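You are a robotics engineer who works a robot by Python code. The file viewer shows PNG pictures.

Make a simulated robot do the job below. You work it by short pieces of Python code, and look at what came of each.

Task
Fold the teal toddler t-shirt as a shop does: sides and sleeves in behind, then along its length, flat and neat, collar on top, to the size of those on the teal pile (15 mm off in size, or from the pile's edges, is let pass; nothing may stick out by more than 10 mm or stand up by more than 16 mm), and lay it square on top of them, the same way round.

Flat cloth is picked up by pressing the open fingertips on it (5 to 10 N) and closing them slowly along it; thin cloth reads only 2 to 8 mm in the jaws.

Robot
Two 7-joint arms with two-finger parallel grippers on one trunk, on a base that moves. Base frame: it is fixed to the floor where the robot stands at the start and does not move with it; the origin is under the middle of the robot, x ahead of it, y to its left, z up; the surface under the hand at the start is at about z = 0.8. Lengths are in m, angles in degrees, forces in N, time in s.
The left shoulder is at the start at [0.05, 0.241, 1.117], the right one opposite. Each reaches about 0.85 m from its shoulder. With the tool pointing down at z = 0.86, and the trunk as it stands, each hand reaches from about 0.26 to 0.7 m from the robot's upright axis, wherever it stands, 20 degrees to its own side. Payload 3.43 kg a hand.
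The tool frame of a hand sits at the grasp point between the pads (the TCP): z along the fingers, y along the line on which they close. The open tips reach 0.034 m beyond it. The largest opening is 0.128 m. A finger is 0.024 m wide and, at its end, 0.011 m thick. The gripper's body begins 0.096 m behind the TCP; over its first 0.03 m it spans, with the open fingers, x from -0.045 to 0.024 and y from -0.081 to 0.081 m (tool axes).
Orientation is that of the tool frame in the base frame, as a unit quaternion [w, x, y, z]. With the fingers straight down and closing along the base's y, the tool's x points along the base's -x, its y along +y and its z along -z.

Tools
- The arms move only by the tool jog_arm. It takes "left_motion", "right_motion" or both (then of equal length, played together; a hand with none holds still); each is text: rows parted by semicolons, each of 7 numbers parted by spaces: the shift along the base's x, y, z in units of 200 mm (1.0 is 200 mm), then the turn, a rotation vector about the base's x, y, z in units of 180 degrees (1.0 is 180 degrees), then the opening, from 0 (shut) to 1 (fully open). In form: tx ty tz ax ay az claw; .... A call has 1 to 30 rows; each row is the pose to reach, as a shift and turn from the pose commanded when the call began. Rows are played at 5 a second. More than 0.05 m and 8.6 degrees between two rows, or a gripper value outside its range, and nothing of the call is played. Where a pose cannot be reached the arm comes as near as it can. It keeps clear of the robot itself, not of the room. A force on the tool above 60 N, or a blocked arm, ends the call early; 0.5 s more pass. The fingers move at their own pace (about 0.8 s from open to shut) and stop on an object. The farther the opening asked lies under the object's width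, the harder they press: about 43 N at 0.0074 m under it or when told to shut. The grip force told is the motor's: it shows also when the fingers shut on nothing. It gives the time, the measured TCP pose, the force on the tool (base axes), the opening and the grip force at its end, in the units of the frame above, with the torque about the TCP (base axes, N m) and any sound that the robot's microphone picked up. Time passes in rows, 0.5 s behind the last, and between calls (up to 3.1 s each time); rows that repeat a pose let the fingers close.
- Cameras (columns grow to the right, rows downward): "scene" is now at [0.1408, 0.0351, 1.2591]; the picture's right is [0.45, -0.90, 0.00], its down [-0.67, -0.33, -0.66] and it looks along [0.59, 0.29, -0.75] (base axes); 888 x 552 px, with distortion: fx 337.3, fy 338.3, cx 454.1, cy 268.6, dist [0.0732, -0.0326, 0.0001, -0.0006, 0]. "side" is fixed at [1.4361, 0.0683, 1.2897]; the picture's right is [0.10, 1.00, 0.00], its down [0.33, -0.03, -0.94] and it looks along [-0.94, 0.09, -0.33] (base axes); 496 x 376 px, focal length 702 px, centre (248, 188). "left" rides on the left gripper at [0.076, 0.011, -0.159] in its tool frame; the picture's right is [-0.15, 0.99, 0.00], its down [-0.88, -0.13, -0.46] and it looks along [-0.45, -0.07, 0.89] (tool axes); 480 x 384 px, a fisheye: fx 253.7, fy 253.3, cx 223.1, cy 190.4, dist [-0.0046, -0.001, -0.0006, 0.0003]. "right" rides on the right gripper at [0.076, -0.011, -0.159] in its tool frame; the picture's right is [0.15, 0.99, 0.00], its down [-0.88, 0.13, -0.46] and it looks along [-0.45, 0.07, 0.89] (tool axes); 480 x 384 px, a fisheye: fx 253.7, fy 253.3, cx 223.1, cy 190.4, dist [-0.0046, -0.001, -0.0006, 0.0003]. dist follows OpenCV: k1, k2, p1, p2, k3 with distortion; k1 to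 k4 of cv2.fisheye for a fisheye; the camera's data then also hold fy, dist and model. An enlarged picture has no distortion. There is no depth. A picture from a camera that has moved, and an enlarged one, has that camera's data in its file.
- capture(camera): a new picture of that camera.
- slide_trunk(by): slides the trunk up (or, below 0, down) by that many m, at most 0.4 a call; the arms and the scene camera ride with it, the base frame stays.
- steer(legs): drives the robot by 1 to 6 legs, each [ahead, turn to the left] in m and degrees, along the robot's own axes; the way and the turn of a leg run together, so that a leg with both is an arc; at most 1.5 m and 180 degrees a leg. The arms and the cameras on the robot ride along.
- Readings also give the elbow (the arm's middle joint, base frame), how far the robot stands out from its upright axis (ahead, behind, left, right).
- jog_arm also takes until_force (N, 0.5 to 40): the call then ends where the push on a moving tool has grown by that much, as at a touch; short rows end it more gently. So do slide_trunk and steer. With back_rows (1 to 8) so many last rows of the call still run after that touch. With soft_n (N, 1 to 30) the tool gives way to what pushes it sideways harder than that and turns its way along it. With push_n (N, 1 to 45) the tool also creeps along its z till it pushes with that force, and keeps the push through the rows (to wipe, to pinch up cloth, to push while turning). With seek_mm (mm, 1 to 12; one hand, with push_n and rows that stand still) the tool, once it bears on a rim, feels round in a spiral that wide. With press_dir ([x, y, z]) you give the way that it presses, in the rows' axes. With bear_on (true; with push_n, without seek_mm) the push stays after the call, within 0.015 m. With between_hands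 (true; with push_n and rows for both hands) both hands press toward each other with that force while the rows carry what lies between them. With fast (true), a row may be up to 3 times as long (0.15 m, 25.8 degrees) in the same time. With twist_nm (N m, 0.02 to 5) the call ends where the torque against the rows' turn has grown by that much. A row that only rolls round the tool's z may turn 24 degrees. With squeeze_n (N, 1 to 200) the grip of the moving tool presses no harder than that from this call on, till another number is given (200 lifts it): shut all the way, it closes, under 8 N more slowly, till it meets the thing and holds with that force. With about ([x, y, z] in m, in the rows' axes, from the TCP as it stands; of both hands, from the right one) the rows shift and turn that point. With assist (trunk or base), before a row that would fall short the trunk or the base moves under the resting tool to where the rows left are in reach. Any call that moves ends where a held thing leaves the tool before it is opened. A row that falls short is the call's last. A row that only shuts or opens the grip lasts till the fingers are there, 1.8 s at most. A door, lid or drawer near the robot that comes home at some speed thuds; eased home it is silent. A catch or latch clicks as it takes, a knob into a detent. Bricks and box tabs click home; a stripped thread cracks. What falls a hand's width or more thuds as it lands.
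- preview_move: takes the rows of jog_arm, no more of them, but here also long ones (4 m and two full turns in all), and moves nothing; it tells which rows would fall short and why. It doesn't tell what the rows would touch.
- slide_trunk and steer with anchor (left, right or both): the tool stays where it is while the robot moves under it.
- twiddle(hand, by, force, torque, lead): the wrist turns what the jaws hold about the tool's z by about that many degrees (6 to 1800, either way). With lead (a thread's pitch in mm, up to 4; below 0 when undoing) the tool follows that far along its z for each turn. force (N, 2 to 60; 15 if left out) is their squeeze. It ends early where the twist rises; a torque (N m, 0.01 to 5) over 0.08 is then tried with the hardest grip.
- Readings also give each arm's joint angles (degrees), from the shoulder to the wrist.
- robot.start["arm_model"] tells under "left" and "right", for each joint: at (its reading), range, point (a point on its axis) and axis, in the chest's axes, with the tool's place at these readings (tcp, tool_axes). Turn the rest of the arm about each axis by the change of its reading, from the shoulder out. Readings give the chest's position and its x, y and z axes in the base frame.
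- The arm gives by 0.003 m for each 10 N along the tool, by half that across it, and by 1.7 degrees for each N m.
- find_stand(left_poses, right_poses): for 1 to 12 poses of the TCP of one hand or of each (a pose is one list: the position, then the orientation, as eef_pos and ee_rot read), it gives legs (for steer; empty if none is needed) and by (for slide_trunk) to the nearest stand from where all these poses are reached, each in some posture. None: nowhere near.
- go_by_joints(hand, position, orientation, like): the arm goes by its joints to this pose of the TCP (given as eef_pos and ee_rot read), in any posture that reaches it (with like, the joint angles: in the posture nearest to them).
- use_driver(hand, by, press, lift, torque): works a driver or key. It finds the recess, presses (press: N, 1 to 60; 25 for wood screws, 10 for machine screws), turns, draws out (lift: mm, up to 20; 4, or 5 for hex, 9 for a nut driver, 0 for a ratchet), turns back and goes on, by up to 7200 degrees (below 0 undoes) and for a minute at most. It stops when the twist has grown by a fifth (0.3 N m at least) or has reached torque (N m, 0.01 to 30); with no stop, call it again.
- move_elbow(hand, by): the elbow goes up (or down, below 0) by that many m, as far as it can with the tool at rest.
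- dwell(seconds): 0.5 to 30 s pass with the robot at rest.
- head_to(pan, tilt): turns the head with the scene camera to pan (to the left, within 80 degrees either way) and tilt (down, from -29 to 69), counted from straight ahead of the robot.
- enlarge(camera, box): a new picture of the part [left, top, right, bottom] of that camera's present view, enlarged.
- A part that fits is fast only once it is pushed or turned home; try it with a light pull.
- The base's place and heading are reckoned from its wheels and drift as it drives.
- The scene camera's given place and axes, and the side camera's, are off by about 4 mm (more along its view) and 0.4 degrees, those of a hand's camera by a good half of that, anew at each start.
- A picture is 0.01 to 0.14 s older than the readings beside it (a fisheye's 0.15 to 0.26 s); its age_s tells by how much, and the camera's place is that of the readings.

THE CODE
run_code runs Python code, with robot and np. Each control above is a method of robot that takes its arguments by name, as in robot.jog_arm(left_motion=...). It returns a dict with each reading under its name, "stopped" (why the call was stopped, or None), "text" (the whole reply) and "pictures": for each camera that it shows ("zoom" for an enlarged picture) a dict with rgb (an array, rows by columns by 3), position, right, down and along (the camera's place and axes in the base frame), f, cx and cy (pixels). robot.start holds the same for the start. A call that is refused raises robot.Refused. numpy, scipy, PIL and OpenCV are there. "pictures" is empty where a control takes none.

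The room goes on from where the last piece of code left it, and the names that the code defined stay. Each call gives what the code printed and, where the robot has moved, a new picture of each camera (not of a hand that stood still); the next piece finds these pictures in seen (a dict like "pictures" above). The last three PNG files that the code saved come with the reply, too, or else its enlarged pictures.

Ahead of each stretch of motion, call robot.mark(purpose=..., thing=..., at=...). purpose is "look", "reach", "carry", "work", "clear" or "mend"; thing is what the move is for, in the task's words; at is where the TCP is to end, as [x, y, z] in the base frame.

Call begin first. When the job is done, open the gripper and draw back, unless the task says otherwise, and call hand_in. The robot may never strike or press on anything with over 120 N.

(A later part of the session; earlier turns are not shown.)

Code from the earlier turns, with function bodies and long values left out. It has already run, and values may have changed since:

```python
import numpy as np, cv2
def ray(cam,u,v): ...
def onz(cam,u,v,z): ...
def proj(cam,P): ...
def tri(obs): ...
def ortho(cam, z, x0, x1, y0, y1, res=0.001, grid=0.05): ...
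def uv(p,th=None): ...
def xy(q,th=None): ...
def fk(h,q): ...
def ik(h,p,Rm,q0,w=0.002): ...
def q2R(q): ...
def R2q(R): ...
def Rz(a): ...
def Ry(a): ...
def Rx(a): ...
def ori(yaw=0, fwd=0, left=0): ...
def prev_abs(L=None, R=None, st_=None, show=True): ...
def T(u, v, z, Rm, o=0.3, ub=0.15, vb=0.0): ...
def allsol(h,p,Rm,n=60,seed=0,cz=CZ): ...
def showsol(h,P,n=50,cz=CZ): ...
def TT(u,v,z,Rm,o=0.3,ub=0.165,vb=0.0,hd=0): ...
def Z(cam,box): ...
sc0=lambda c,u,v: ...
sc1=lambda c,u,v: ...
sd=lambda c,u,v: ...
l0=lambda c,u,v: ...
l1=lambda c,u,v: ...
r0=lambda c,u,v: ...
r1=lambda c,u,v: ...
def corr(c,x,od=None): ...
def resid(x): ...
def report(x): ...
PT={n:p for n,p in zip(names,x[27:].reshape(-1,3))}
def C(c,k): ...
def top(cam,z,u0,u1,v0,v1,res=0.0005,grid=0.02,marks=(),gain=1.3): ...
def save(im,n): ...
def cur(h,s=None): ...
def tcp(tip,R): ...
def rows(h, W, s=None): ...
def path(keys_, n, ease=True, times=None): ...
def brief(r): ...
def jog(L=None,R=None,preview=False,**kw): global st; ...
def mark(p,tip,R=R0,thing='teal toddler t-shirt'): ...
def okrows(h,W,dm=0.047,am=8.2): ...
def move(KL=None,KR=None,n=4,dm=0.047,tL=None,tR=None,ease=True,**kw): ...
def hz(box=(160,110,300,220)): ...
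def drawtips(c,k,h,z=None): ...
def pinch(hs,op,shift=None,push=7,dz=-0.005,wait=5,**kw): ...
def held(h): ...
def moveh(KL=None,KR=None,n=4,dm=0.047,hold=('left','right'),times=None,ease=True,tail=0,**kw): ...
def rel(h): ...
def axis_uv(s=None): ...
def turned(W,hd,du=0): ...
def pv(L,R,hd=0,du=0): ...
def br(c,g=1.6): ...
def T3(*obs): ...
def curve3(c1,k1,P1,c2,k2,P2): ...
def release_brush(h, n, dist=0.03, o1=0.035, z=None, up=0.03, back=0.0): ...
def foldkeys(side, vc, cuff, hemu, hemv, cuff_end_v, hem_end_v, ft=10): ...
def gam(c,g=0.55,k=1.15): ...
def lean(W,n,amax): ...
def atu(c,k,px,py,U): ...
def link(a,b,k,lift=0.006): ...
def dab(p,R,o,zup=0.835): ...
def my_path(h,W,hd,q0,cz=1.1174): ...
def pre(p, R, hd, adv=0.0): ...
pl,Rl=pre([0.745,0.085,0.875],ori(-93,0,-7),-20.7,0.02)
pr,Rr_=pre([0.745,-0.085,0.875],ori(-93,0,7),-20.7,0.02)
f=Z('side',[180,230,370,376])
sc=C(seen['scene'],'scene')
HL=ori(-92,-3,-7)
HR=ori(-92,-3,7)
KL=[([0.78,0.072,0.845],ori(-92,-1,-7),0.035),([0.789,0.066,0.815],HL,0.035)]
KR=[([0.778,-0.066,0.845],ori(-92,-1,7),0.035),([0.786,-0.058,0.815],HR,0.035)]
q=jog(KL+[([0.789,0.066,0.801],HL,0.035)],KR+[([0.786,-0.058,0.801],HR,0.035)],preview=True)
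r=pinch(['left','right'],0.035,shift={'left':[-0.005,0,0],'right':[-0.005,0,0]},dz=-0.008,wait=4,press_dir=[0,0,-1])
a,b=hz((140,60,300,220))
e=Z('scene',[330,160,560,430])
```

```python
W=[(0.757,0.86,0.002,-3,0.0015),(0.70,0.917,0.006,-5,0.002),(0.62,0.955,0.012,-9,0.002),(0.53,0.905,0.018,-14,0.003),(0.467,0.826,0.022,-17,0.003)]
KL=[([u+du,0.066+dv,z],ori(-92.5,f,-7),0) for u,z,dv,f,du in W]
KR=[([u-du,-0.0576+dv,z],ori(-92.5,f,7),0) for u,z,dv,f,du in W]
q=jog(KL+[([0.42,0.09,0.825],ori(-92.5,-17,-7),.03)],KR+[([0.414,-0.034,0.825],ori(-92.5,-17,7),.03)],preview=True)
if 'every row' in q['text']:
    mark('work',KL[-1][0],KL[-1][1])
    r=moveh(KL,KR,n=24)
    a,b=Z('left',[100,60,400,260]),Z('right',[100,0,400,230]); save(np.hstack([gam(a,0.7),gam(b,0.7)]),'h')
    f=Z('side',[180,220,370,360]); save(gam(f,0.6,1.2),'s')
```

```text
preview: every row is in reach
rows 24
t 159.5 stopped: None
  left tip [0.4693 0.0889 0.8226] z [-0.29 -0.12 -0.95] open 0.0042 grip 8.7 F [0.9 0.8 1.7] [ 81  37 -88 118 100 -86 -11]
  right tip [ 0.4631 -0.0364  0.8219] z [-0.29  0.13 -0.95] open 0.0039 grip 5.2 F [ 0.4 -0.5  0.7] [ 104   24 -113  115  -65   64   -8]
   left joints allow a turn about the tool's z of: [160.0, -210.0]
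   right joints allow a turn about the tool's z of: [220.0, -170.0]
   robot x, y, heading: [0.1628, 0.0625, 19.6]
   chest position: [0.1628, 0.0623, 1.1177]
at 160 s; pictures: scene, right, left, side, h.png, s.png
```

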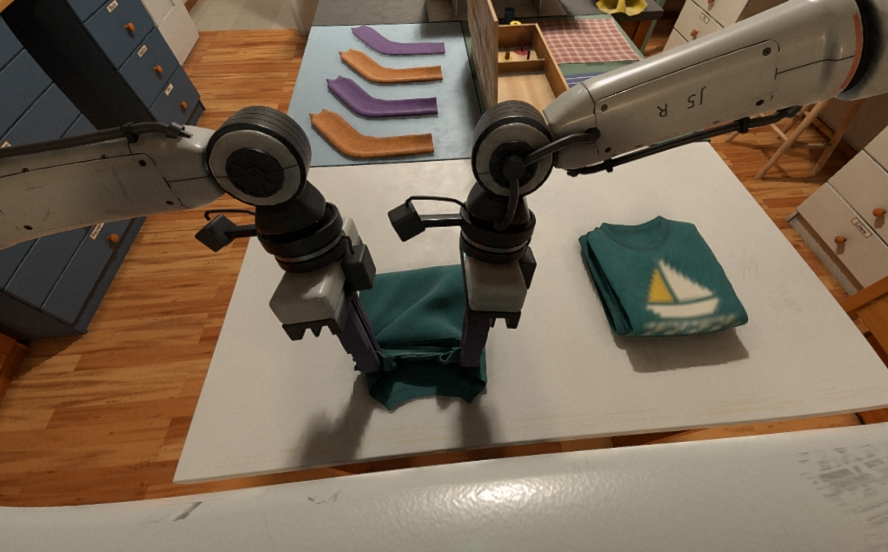

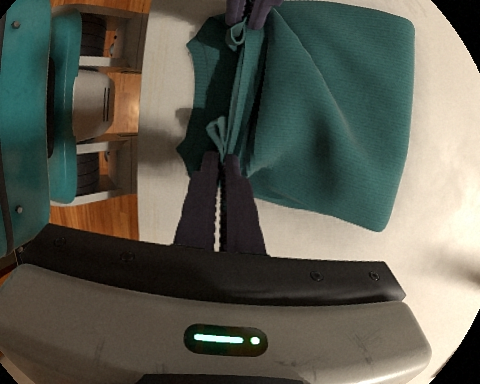

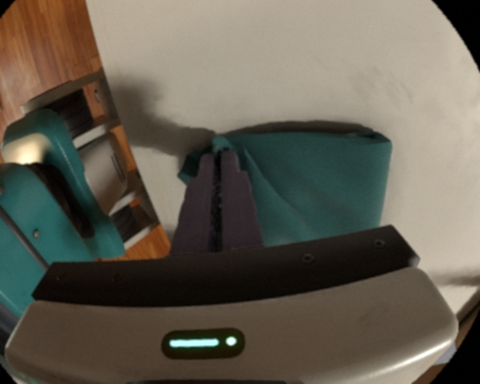

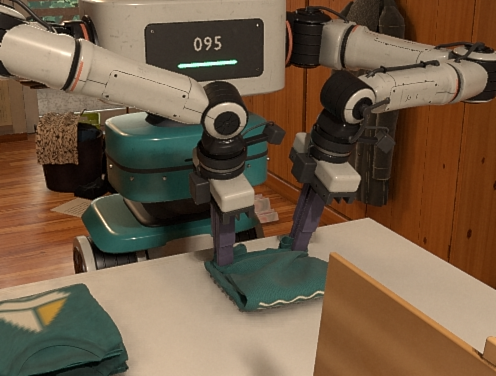

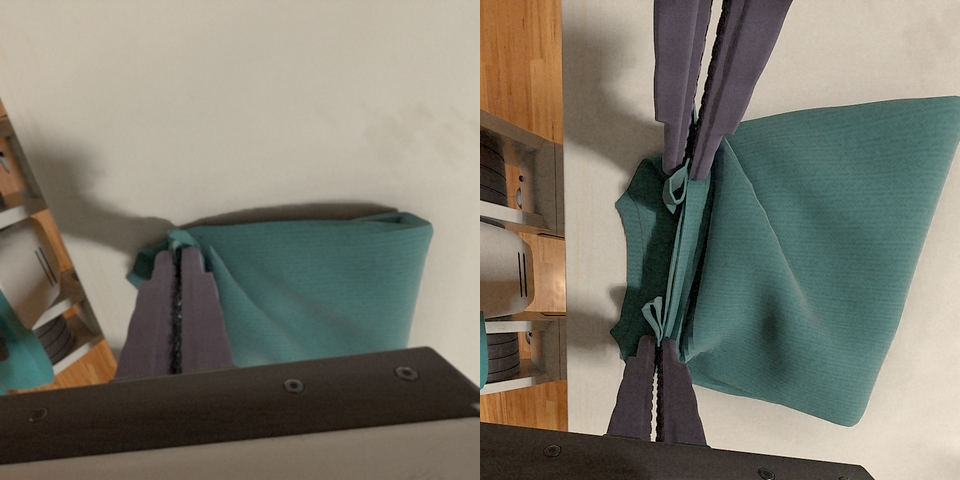

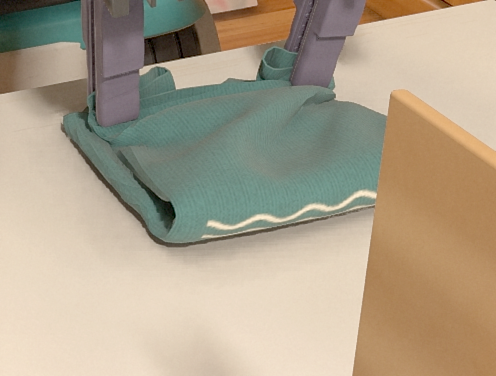

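```python
sR,sL,sS=seen['right'],seen['left'],seen['scene']
print('fold R',T3((sR,'right',384,231),(f,'side',166,225)))
print('tips',T3((sR,'right',187,48),(sS,'scene',391,412)),T3((sR,'right',176,149),(sS,'scene',470,404)))
print('fold L',T3((sR,'right',414,22),(sL,'left',392,142)))
save(np.hstack([top(C(sR,'right'),0.812,0.39,0.66,-0.10,0.14,res=0.0005,grid=0.01,gain=1.6),top(C(sL,'left'),0.812,0.39,0.66,-0.10,0.14,res=0.0005,grid=0.01,gain=1.8)]),'t')
```

```text
fold R (array([ 0.6082, -0.0651,  0.8248]), [0.0031, 0.0031])
tips (array([0.4127, 0.0676, 0.7964]), [0.0003, 0.0003]) (array([ 0.4115, -0.0312,  0.7994]), [0.0006, 0.0006])
fold L (array([0.6032, 0.1105, 0.8254]), [0.001, 0.001])
at 160 s; pictures: t.png
```

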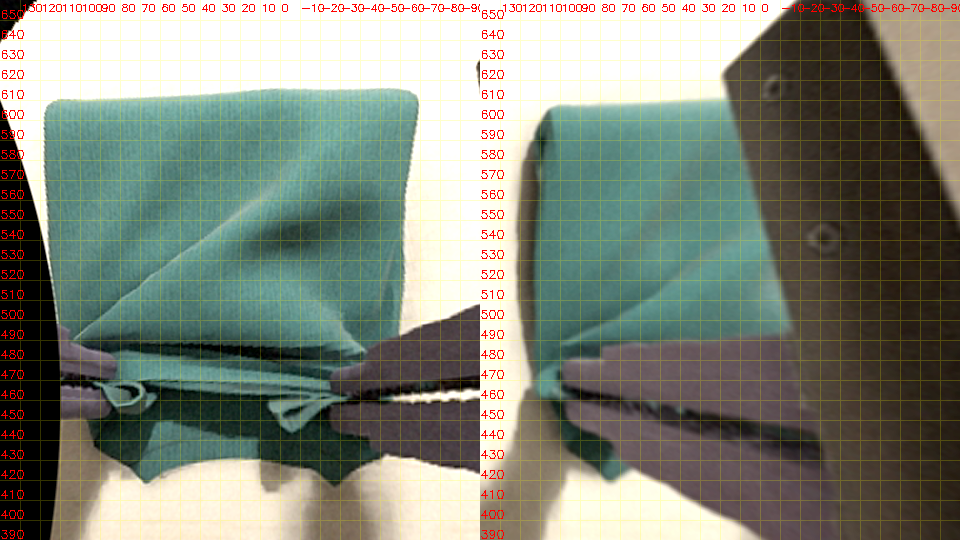

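```python
a=Z('left',[290,110,410,200]); g=Z('scene',[345,250,505,420]); f=Z('side',[225,240,335,320])
save(gam(a,0.6,1.2),'h'); save(gam(g,0.6,1.3),'g'); save(gam(f,0.7,1.2),'s')
```

```text
at 160 s; pictures: h.png, g.png, s.png
```

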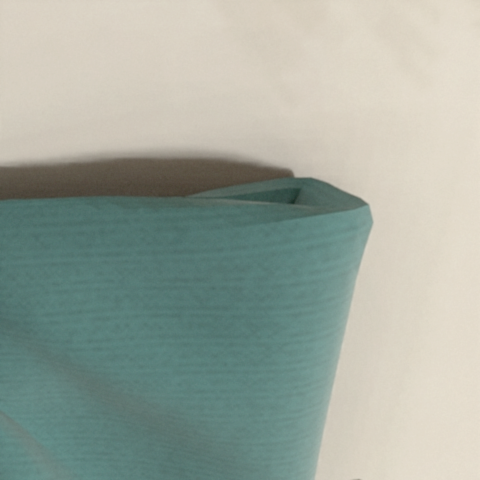

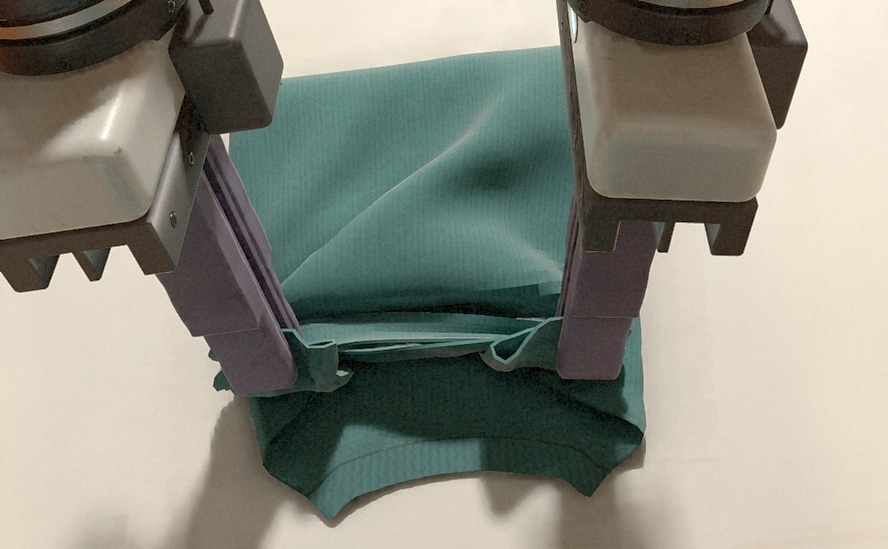

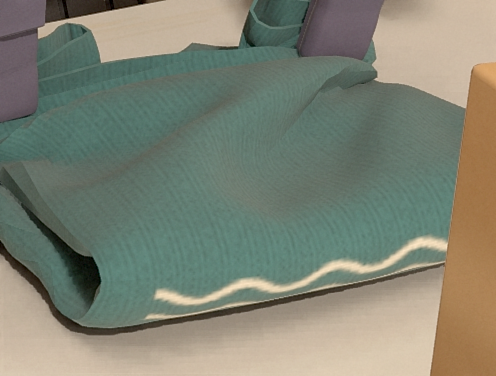

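```python
cf=C(f,'side')
for q in[(100,328),(200,311),(300,292),(440,265)]: print('bottom',uv(onz(cf,*q,0.803)))
for q in[(160,296),(245,283),(335,264),(425,244)]: print('wave crest',atu(f,'side',*q,0.611))
print('ridge',atu(f,'side',345,58,0.50),atu(f,'side',440,98,0.52))
print('apex',T3((sR,'right',411,100),(g,'scene',380,62)))
for q in[(290,79),(370,67),(470,53),(555,46)]: print('far sil',uv(onz(C(g,'scene'),*q,0.822)))
for q in[(372,215),(345,360),(318,475)]: print('left cam apex',uv(onz(C(a,'left'),*q,0.818)))
for q in[(414,30),(410,110),(398,180),(387,226)]: print('right cam apex',uv(onz(C(sR,'right'),*q,0.818)))
print('tips',[uv(onz(C(g,'scene'),*q,0.802)) for q in[(333,518),(592,497),(263,465),(645,435)]])
```

```text
bottom [ 0.59   -0.0546  0.803 ]
bottom [ 0.5939 -0.0218  0.803 ]
bottom [0.5967 0.0122 0.803 ]
bottom [0.6005 0.0614 0.803 ]
wave crest [ 0.611  -0.0444  0.8221]
wave crest [ 0.611  -0.0152  0.8197]
wave crest [0.611  0.0164 0.8189]
wave crest [0.611  0.0489 0.8184]
ridge [0.5    0.0827 0.8303] [0.52   0.1095 0.818 ]
apex (array([0.6001, 0.0432, 0.8362]), [0.0007, 0.0007])
far sil [0.604  0.0857 0.822 ]
far sil [0.6072 0.0487 0.822 ]
far sil [0.6106 0.0018 0.822 ]
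far sil [ 0.6108 -0.0385  0.822 ]
left cam apex [0.6055 0.1053 0.818 ]
left cam apex [0.6085 0.0656 0.818 ]
left cam apex [0.6101 0.0255 0.818 ]
right cam apex [0.6076 0.1068 0.818 ]
right cam apex [0.609  0.0385 0.818 ]
right cam apex [ 0.611 -0.019  0.818]
right cam apex [ 0.614 -0.06   0.818]
tips [array([0.4135, 0.0674, 0.802 ]), array([ 0.4117, -0.0325,  0.802 ]), array([0.4359, 0.095 , 0.802 ]), array([ 0.4331, -0.0565,  0.802 ])]
at 160 s; pictures: none, as the robot has not moved
```

```python
mark('work',[0.450,0.087,0.822],ori(-92.5,-20,-7))
KL=[([0.460,0.088,0.826],ori(-92.5,-19,-7),0),([0.450,0.087,0.822],ori(-92.5,-20,-7),0)]
KR=[([0.455,-0.0375,0.825],ori(-92.5,-19,7),0),([0.447,-0.0385,0.821],ori(-92.5,-20,7),0)]
r=moveh(KL,KR,n=5,times=[0,1,2])
g=Z('scene',[345,250,505,420]); f=Z('side',[195,225,345,335]); b=robot.capture(camera='right')['pictures']['right']
save(gam(g,0.6,1.3),'g'); save(gam(f,0.7,1.2),'s'); save(top(C(b,'right'),0.815,0.39,0.66,-0.10,0.14,res=0.0005,grid=0.01,gain=1.6),'t')
```

```text
rows 5
t 161.5 stopped: None
  left tip [0.4501 0.0867 0.8213] z [-0.34 -0.13 -0.93] open 0.0042 grip 9.2 F [1.2 1.8 2.3] [ 80  37 -88 119 102 -86 -10]
  right tip [ 0.4474 -0.0382  0.8211] z [-0.34  0.12 -0.93] open 0.0039 grip 5.4 F [ 0.5 -0.5  1.1] [ 103   25 -113  116  -64   65   -7]
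   left joints allow a turn about the tool's z of: [160.0, -210.0]
   right joints allow a turn about the tool's z of: [220.0, -170.0]
   robot x, y, heading: [0.1628, 0.0625, 19.6]
   chest position: [0.1628, 0.0623, 1.1177]
at 162 s; pictures: scene, right, left, side, g.png, s.png, t.png
```

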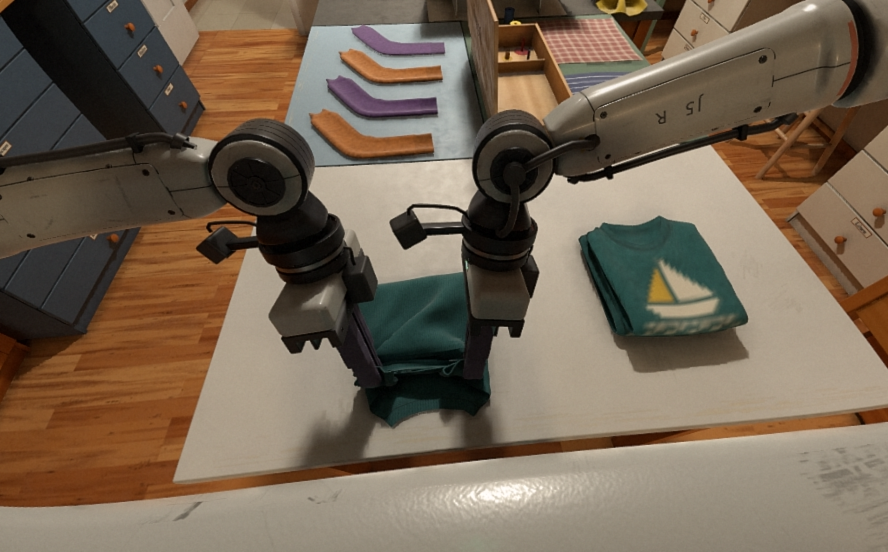

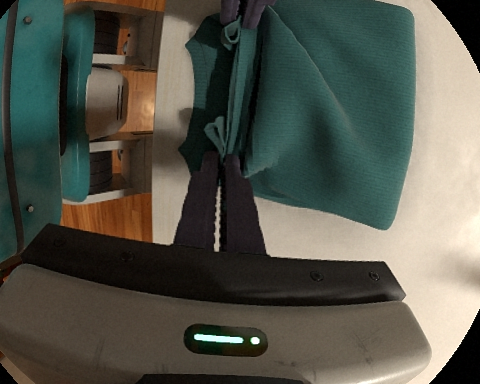

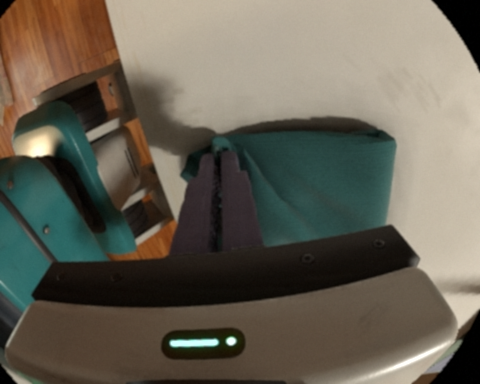

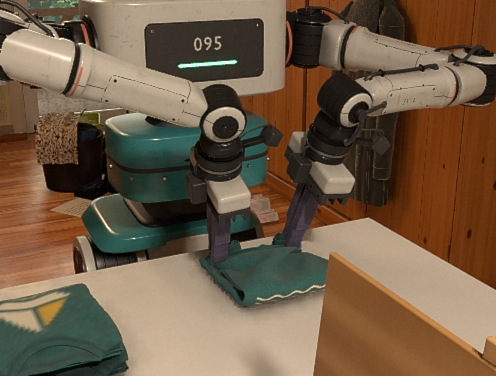

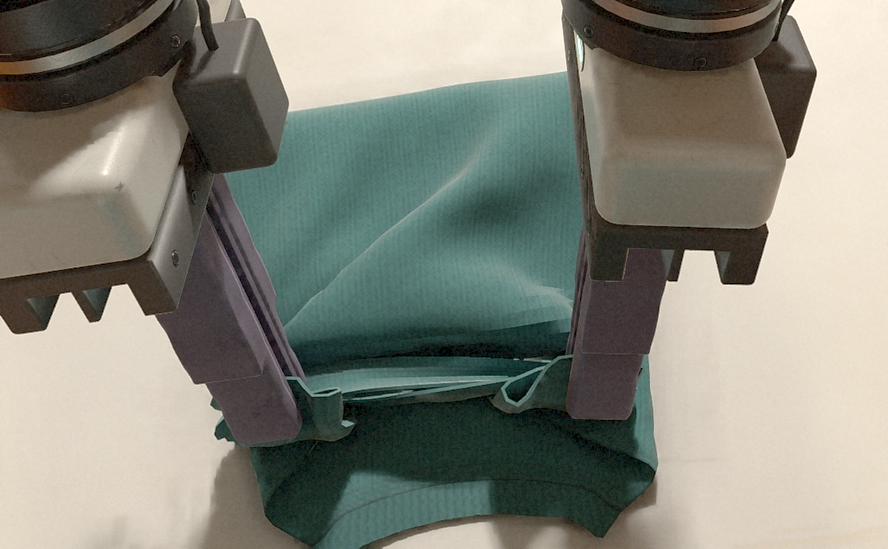

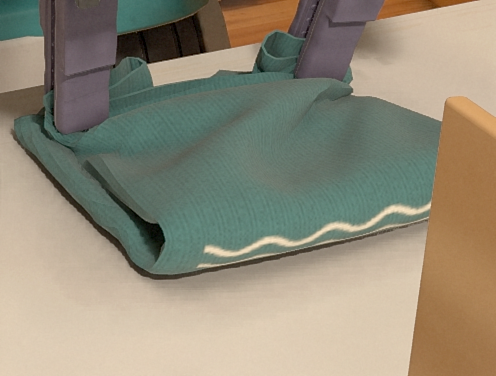

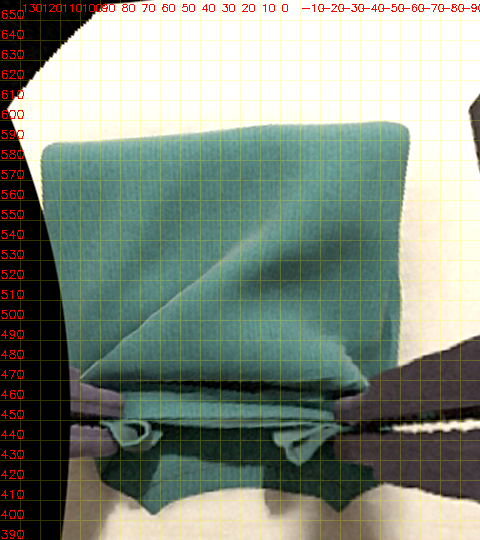

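```python
def relb(h):
    W=release_brush(h,(-1,0.03),dist=0.02,o1=0.03,z=0.8225,up=0.045)
    return [(p+[0,0,(o/2-0.002)*np.sin(np.radians(20))],R,o) for p,R,o in W]
L,Rr=relb('left'),relb('right')
q=jog(L,Rr,preview=True)
if 'every row' in q['text']:
    mark('clear',L[-1][0],L[-1][1]); r=jog(L,Rr)
    g=Z('scene',[345,250,515,440]); f=Z('side',[185,225,345,335]); b=robot.capture(camera='right')['pictures']['right']
    save(gam(g,0.6,1.3),'g'); save(gam(f,0.7,1.2),'s'); save(top(C(b,'right'),0.815,0.36,0.64,-0.10,0.14,res=0.0005,grid=0.01,gain=1.6),'t')
```

```text
preview: every row is in reach
t 164.6 stopped: None
  left tip [0.4116 0.0883 0.872 ] z [-0.34 -0.13 -0.93] open 0.0300 grip 0.0 F [0.9 2.5 0.8] [ 85  38 -84 128 109 -87  -2]
  right tip [ 0.4087 -0.037   0.8717] z [-0.34  0.12 -0.93] open 0.0297 grip 0.0 F [ 2.3 -1.  -0.7] [ 110   26 -108  124  -59   66   -1]
   left joints allow a turn about the tool's z of: [170.0, -220.0]
   right joints allow a turn about the tool's z of: [230.0, -180.0]
   robot x, y, heading: [0.1628, 0.0625, 19.6]
   chest position: [0.1629, 0.0623, 1.1184]
at 165 s; pictures: scene, right, left, side, g.png, s.png, t.png
```

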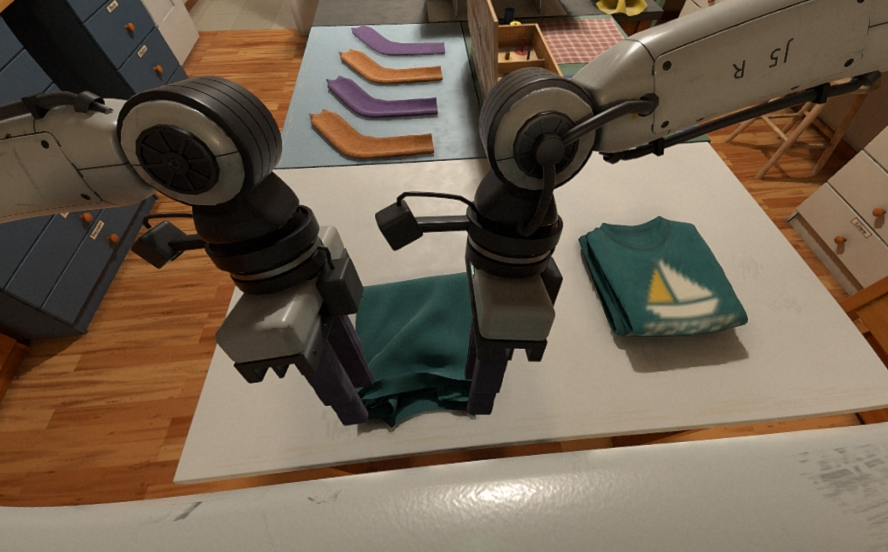

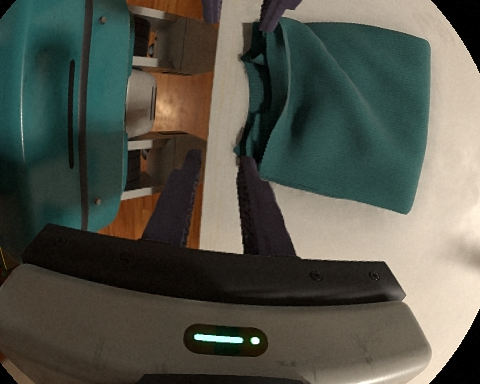

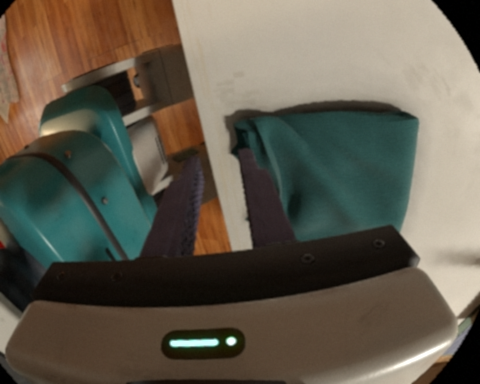

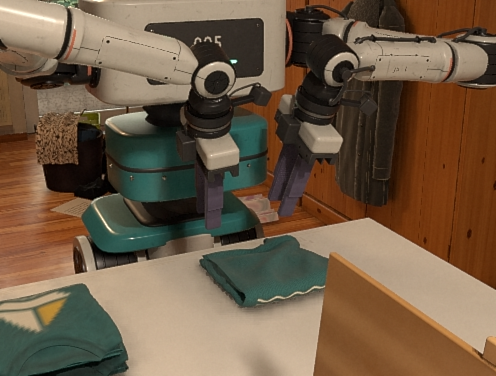

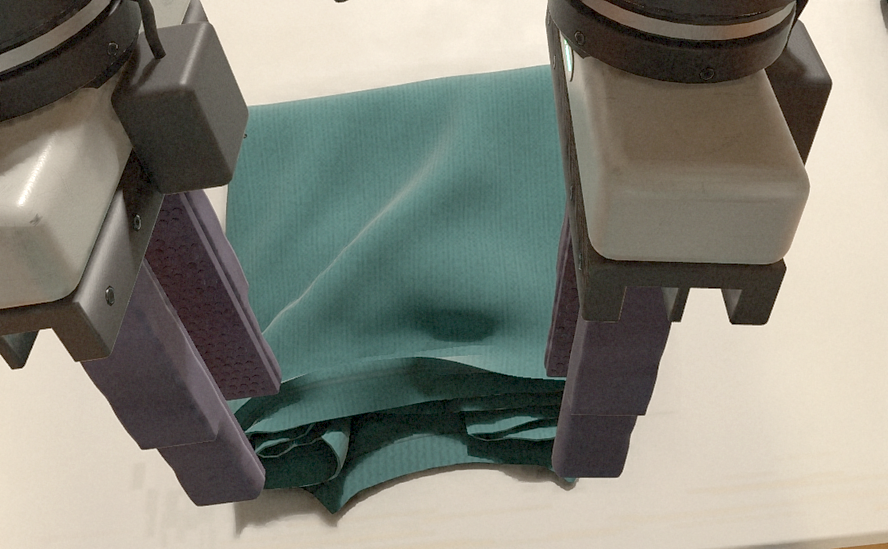

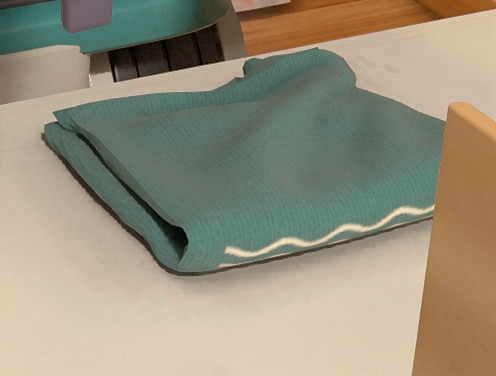

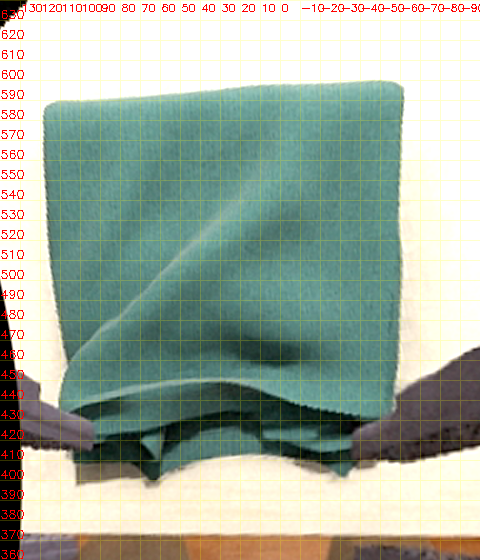

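```python
a=Z('left',[215,100,335,250]); b=Z('right',[215,5,355,200]); f=Z('side',[240,228,315,285])
save(np.hstack([gam(a,0.6,1.3),gam(b,0.6,1.3)]),'h'); save(gam(f,0.7,1.2),'s')
g2=Z('scene',[355,355,480,435]); save(gam(g2,0.55,1.4),'g')
```

```text
at 165 s; pictures: h.png, s.png, g.png
```

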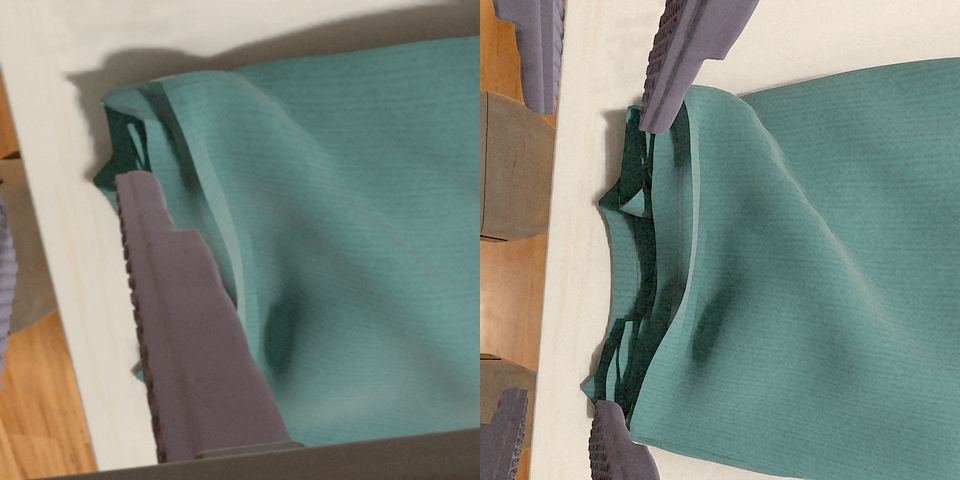

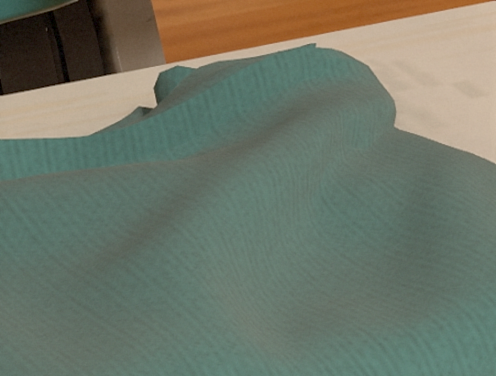

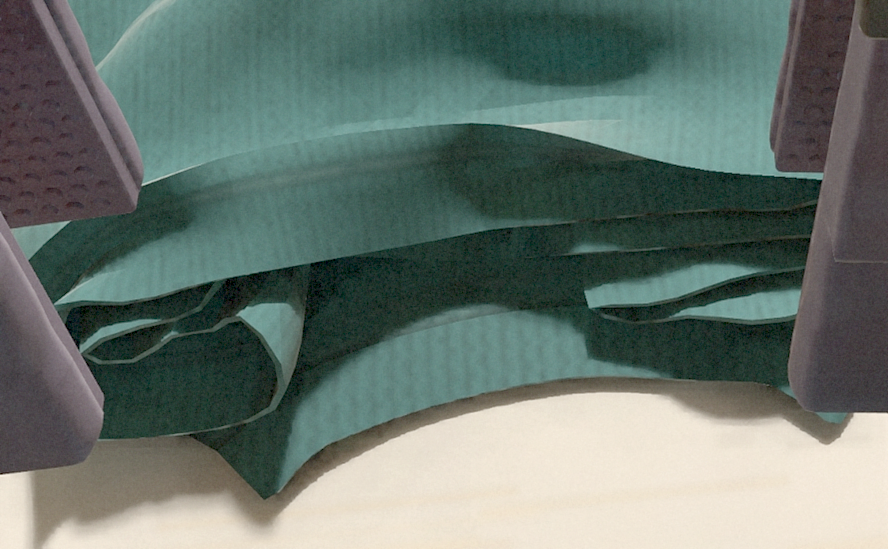

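```python
FR=ori(-87,-9,7); FL=ori(-87,-9,-7); SL=ori(-88,-8,-7)
KL=[([0.44,0.087,0.872],ori(-90,-14,-7),0.012),([0.455,0.084,0.86],SL,0.0),([0.457,0.084,0.848],SL,0.0)]
KR=[([0.51,-0.038,0.875],ori(-89,-14,7),0.04),([0.584,-0.038,0.85],FR,0.042),([0.5865,-0.038,0.816],FR,0.042)]
q=jog(KL+[([0.455,0.084,0.813],SL,0),([0.415,0.082,0.808],SL,0)],KR+[KR[-1]]*2,preview=True)
if 'every row' in q['text']:
    mark('mend',[0.418,0.082,0.81],SL)
    r=moveh(KL,KR,n=12,hold=(),times=[0,1,2,3])
    p,R,o=cur('right'); r=jog(None,[(p-[0,0,0.006],R,0.042)]*4,push_n=7,press_dir=[0,0,-1])
    r=moveh([([0.456,0.084,0.8145],SL,0.0),([0.44,0.083,0.8135],SL,0.0),([0.418,0.082,0.8125],SL,0.0),([0.417,0.082,0.8075],SL,0.0),([0.417,0.082,0.8075],SL,0.0),([0.42,0.083,0.835],SL,0.0),([0.45,0.086,0.865],SL,0.02)],None,n=19,times=[0,4,7,11,12,14,16,19],ease=False)
    g=Z('scene',[345,250,515,440]); f=Z('side',[185,225,345,335]); b=robot.capture(camera='right')['pictures']['right']
    save(gam(g,0.6,1.3),'g'); save(gam(f,0.7,1.2),'s'); save(top(C(b,'right'),0.815,0.36,0.64,-0.10,0.14,res=0.0005,grid=0.01,gain=1.6),'t')
```

```text
preview: every row is in reach
rows 12
t 167.4 stopped: None
  left tip [0.457  0.0835 0.8476] z [-0.14 -0.12 -0.98] open 0.0000 grip 32.6 F [1.  0.8 1.2] [ 86  38 -87 129  96 -85   4]
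  right tip [ 0.5868 -0.0387  0.8163] z [-0.16  0.12 -0.98] open 0.0408 grip 0.1 F [ 0.4  0.1 -0.6] [ 101   22 -111   96  -69   69  -26]
   left joints allow a turn about the tool's z of: [170.0, -170.0]
   right joints allow a turn about the tool's z of: [220.0, -150.0]
   robot x, y, heading: [0.1628, 0.0625, 19.6]
   chest position: [0.1628, 0.0623, 1.1176]
t 168.5 stopped: None
  left tip [0.4568 0.0834 0.8478] z [-0.14 -0.12 -0.98] open 0.0000 grip 32.4 F [1.  0.7 1.1] [ 86  38 -87 129  96 -85   4]
  right tip [ 0.5868 -0.0381  0.8064] z [-0.16  0.12 -0.98] open 0.0405 grip 0.0 F [-1.8 -3.1  7.9] [ 100   21 -112   95  -70   68  -26]
   right joints allow a turn about the tool's z of: [220.0, -150.0]
   robot x, y, heading: [0.1628, 0.0625, 19.6]
   chest position: [0.1624, 0.0621, 1.1177]
rows 19
t 173.5 stopped: None
  left tip [0.4497 0.0861 0.8649] z [-0.14 -0.12 -0.98] open 0.0201 grip 0.0 F [ 1.  -0.2  0.5] [ 88  38 -85 130  99 -87   5]
  right tip [ 0.5868 -0.0381  0.8064] z [-0.16  0.12 -0.98] open 0.0408 grip 0.0 F [-1.8 -3.2  7.5] [ 100   21 -112   95  -70   68  -26]
   left joints allow a turn about the tool's z of: [170.0, -170.0]
   robot x, y, heading: [0.1628, 0.0625, 19.6]
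   chest position: [0.1625, 0.0621, 1.1172]
at 174 s; pictures: scene, right, left, side, g.png, s.png, t.png
```

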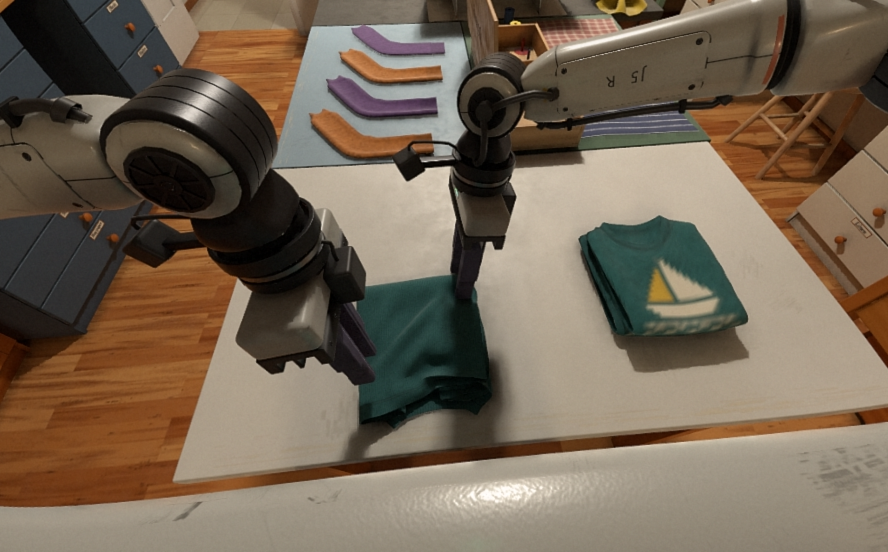

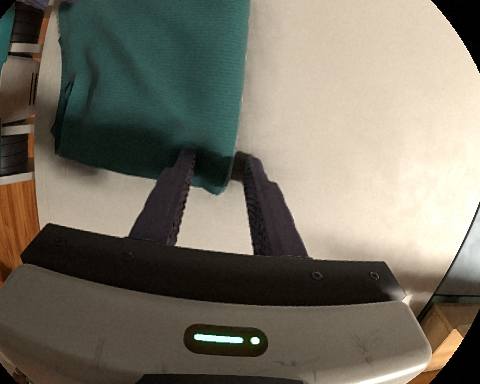

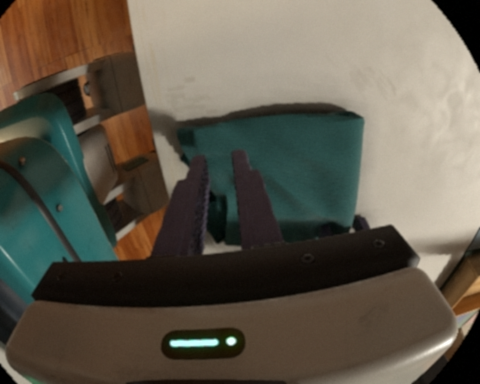

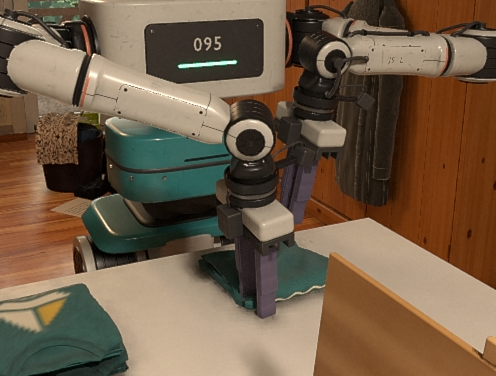

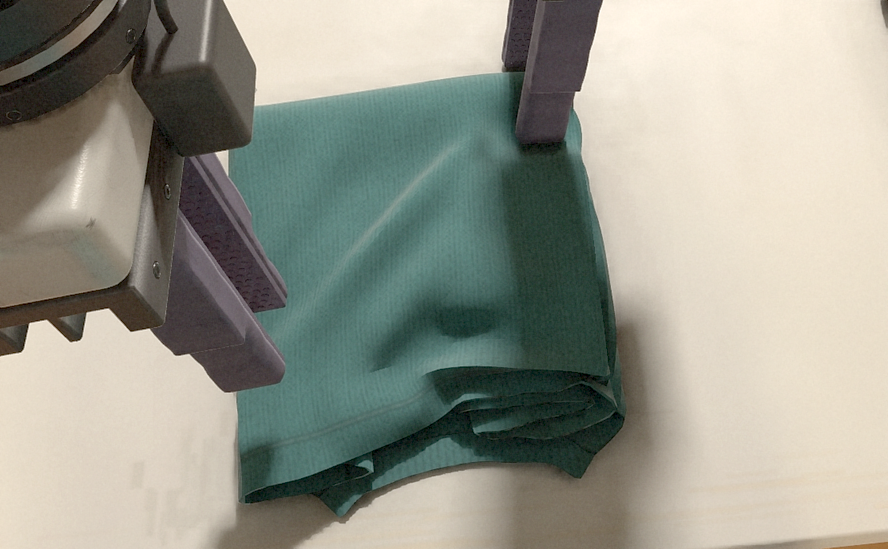

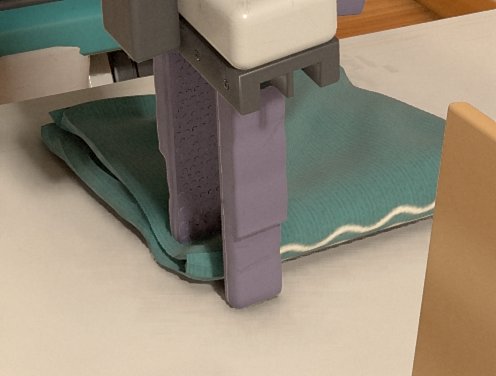

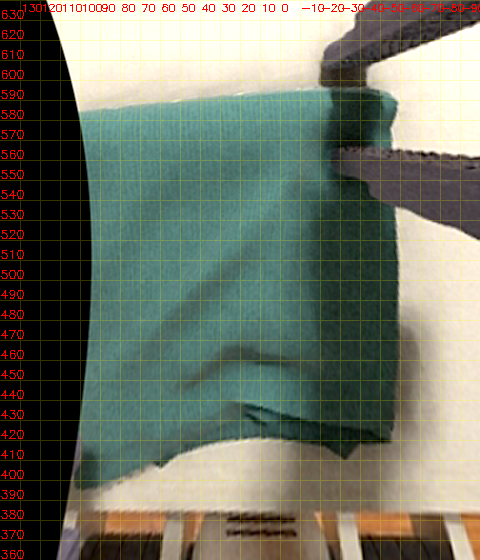

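```python
sL=seen['left']; a=Z('left',[160,95,380,260]); save(gam(a,0.6,1.3),'h')
print('hem L',T3((g,'scene',242,502),(sL,'left',178,128),(f,'side',338,66)), T3((g,'scene',242,502),(sL,'left',178,128)))
print('hem R',T3((g,'scene',610,378),(f,'side',50,112)))
print('tips',[uv(onz(C(g,'scene'),*q,0.802)) for q in[(341,517),(582,478)]],'shR',T3((g,'scene',625,413),(f,'side',43,130)))
print('fold L',uv(onz(C(sL,'left'),364,120,0.818)),uv(onz(C(sL,'left'),360,180,0.818)))
save(np.hstack([top(C(g,'scene'),0.818,0.37,0.63,-0.09,0.14,res=0.0005,grid=0.01,gain=1.7),top(C(sL,'left'),0.818,0.37,0.63,-0.09,0.14,res=0.0005,grid=0.01,gain=1.8)]),'t')
```

```text
hem L (array([0.4037, 0.1086, 0.8075]), [0.0065, 0.0075, 0.0129]) (array([0.3997, 0.1025, 0.8098]), [0.0008, 0.0008])
hem R (array([ 0.4316, -0.0571,  0.8224]), [0.0023, 0.0023])
tips [array([0.3921, 0.0625, 0.802 ]), array([ 0.3977, -0.0393,  0.802 ])] shR (array([ 0.4211, -0.0602,  0.8084]), [0.0006, 0.0006])
fold L [0.5836 0.1096 0.818 ] [0.5901 0.0414 0.818 ]
at 174 s; pictures: h.png, t.png
```

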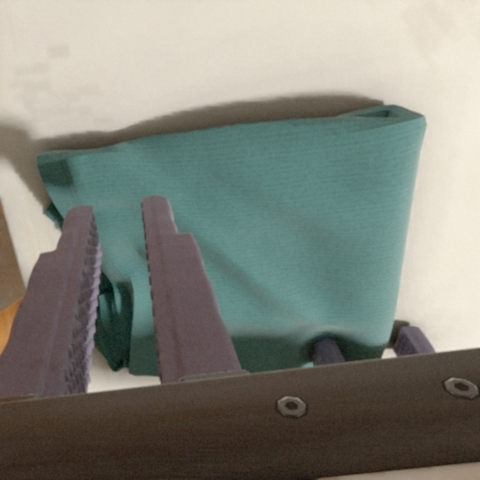

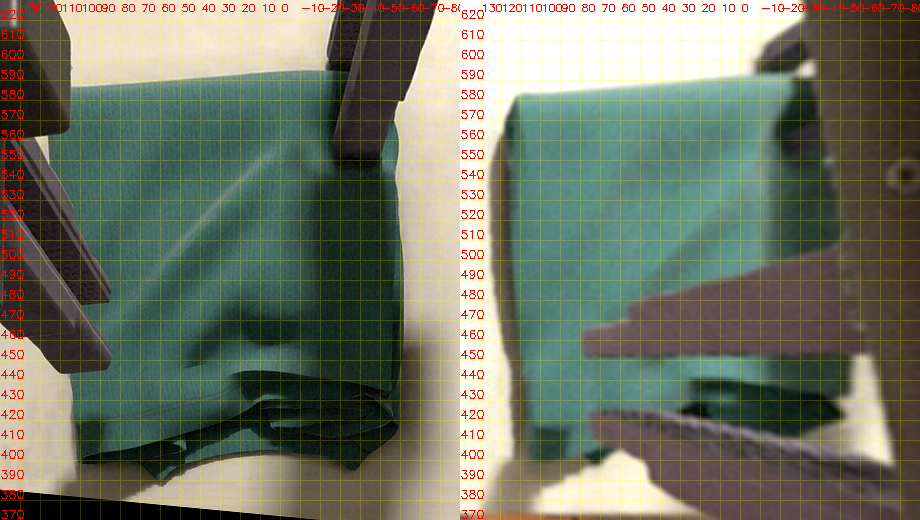

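```python
KL=[([0.54,0.089,0.868],FL,0.042),([0.574,0.088,0.85],FL,0.042),([0.576,0.088,0.816],FL,0.042)]
mark('reach',[0.56,0.087,0.807],FL)
r=moveh(KL,None,n=9,hold=())
p,R,o=cur('left'); r=jog([(p-[0,0,0.007],R,0.042)]*4,None,push_n=7,press_dir=[0,0,-1])
a,b=hz((150,90,300,220)); save(np.hstack([gam(a,0.7),gam(b,0.7)]),'h')
```

```text
rows 9
t 175.7 stopped: None
  left tip [0.5757 0.0877 0.8159] z [-0.15 -0.12 -0.98] open 0.0417 grip 0.1 F [1.1 1.4 0.8] [ 84  33 -88 102  95 -86 -17]
  right tip [ 0.5868 -0.038   0.8063] z [-0.16  0.12 -0.98] open 0.0405 grip 0.0 F [-2.1 -3.3  7.4] [ 101   21 -112   95  -70   68  -26]
   left joints allow a turn about the tool's z of: [150.0, -190.0]
   robot x, y, heading: [0.1628, 0.0625, 19.6]
   chest position: [0.1624, 0.0621, 1.1153]
t 176.7 stopped: None
  left tip [0.5764 0.0875 0.806 ] z [-0.15 -0.12 -0.98] open 0.0414 grip 0.1 F [0.2 2.  7.9] [ 82  32 -89 102  94 -85 -17]
  right tip [ 0.5868 -0.0381  0.8063] z [-0.16  0.12 -0.98] open 0.0408 grip 0.2 F [-1.6 -3.2  7.5] [ 101   21 -112   95  -70   68  -26]
   left joints allow a turn about the tool's z of: [150.0, -190.0]
   robot x, y, heading: [0.1628, 0.0625, 19.6]
   chest position: [0.1621, 0.0619, 1.1154]
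at 177 s; pictures: scene, left, side, h.png
```

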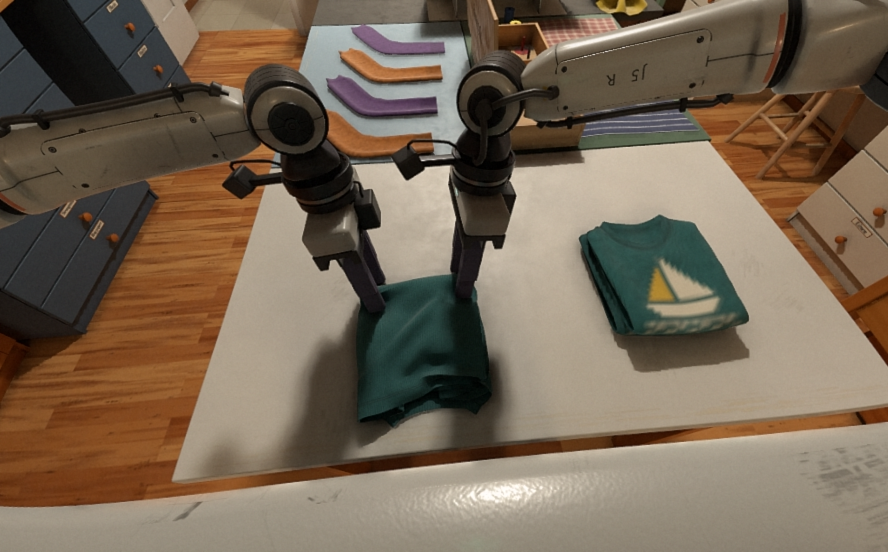

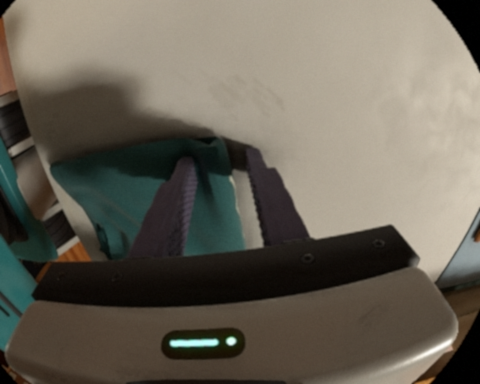

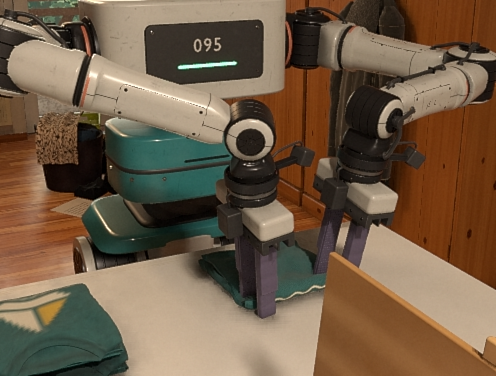

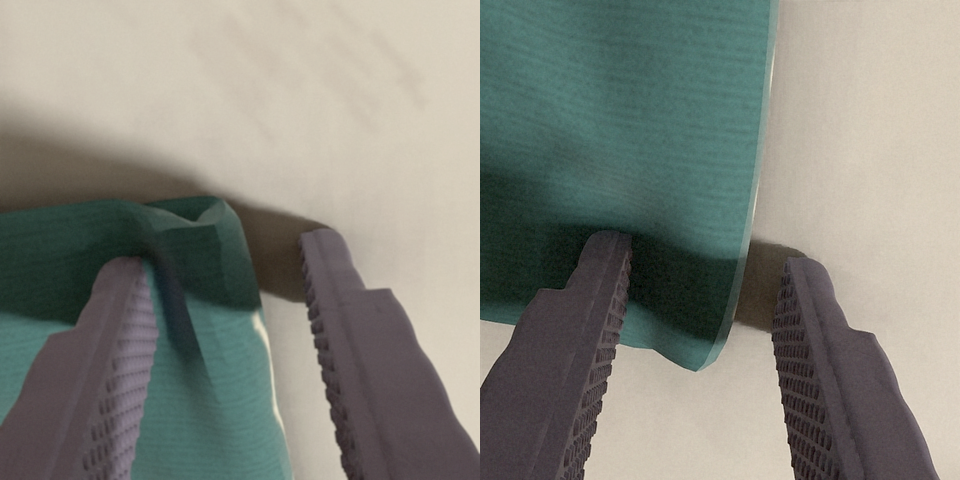

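```python
def pair(u,z,f,vc=-0.327,yaw=1.0,s=7,dl=0.061,dr=-0.0645,o=0.0):
    Rh=Rz(yaw); c=np.array([u,vc,z])
    return (c+Rh@[0,dl,0],Rh@ori(-90,f,-s),o),(c+Rh@[0,dr,0],Rh@ori(-90,f,s),o)
for hd in(-25,-32,-38):
    print(hd)
    K=[pair(0.60,1.045,15,vc=-0.25),pair(0.66,1.045,25),pair(0.64,1.0,28),pair(0.56,0.93,28),pair(0.495,0.86,25),pair(0.45,0.865,20,o=0.03)]
    pv([k[0] for k in K],[k[1] for k in K],hd)
def foldclose(h):
    p,R,o=cur(h); s=-7 if h=='left' else 7
    yv=lambda t:Rz(3)@np.array([np.cos(np.radians(t)),0,-np.sin(np.radians(t))])
    Pn=p-yv(9)*o/2; W=[(p,R,0.042)]
    for oo in(0.037,0.032,0.027,0.022,0.017,0.0,0.0,0.0):
        oe=max(oo,0.010); t=min(16,np.degrees(np.arcsin(0.0078/(oe+0.011))))
        W.append((Pn+yv(t)*oe/2,ori(-87,-t,s),oo))
    return W
mark('reach',[0.56,0.087,0.808],FL)
r=jog(foldclose('left'),foldclose('right'),push_n=7,press_dir=[0,0,-1])
a,b=hz((130,70,300,220)); save(np.hstack([gam(a,0.7),gam(b,0.7)]),'h')
f=Z('side',[185,225,345,335]); save(gam(f,0.7,1.2),'s')
```

```text
-25
    every row is in reach
-32
    every row is in reach
-38
    every row is in reach
t 179.1 stopped: None
  left tip [0.5615 0.0863 0.8076] z [-0.27 -0.13 -0.95] open 0.0078 grip 30.6 F [2.3 0.  9.2] [ 81  31 -88  98 100 -88 -20]
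  right tip [ 0.5709 -0.0367  0.8078] z [-0.27  0.13 -0.95] open 0.0069 grip 34.4 F [1.3 0.9 8.6] [  98   21 -110   91  -64   73  -30]
   left joints allow a turn about the tool's z of: [150.0, -220.0]
   right joints allow a turn about the tool's z of: [220.0, -140.0]
   robot x, y, heading: [0.1628, 0.0625, 19.6]
   chest position: [0.1621, 0.062, 1.1153]
at 180 s; pictures: scene, right, left, side, h.png, s.png
```

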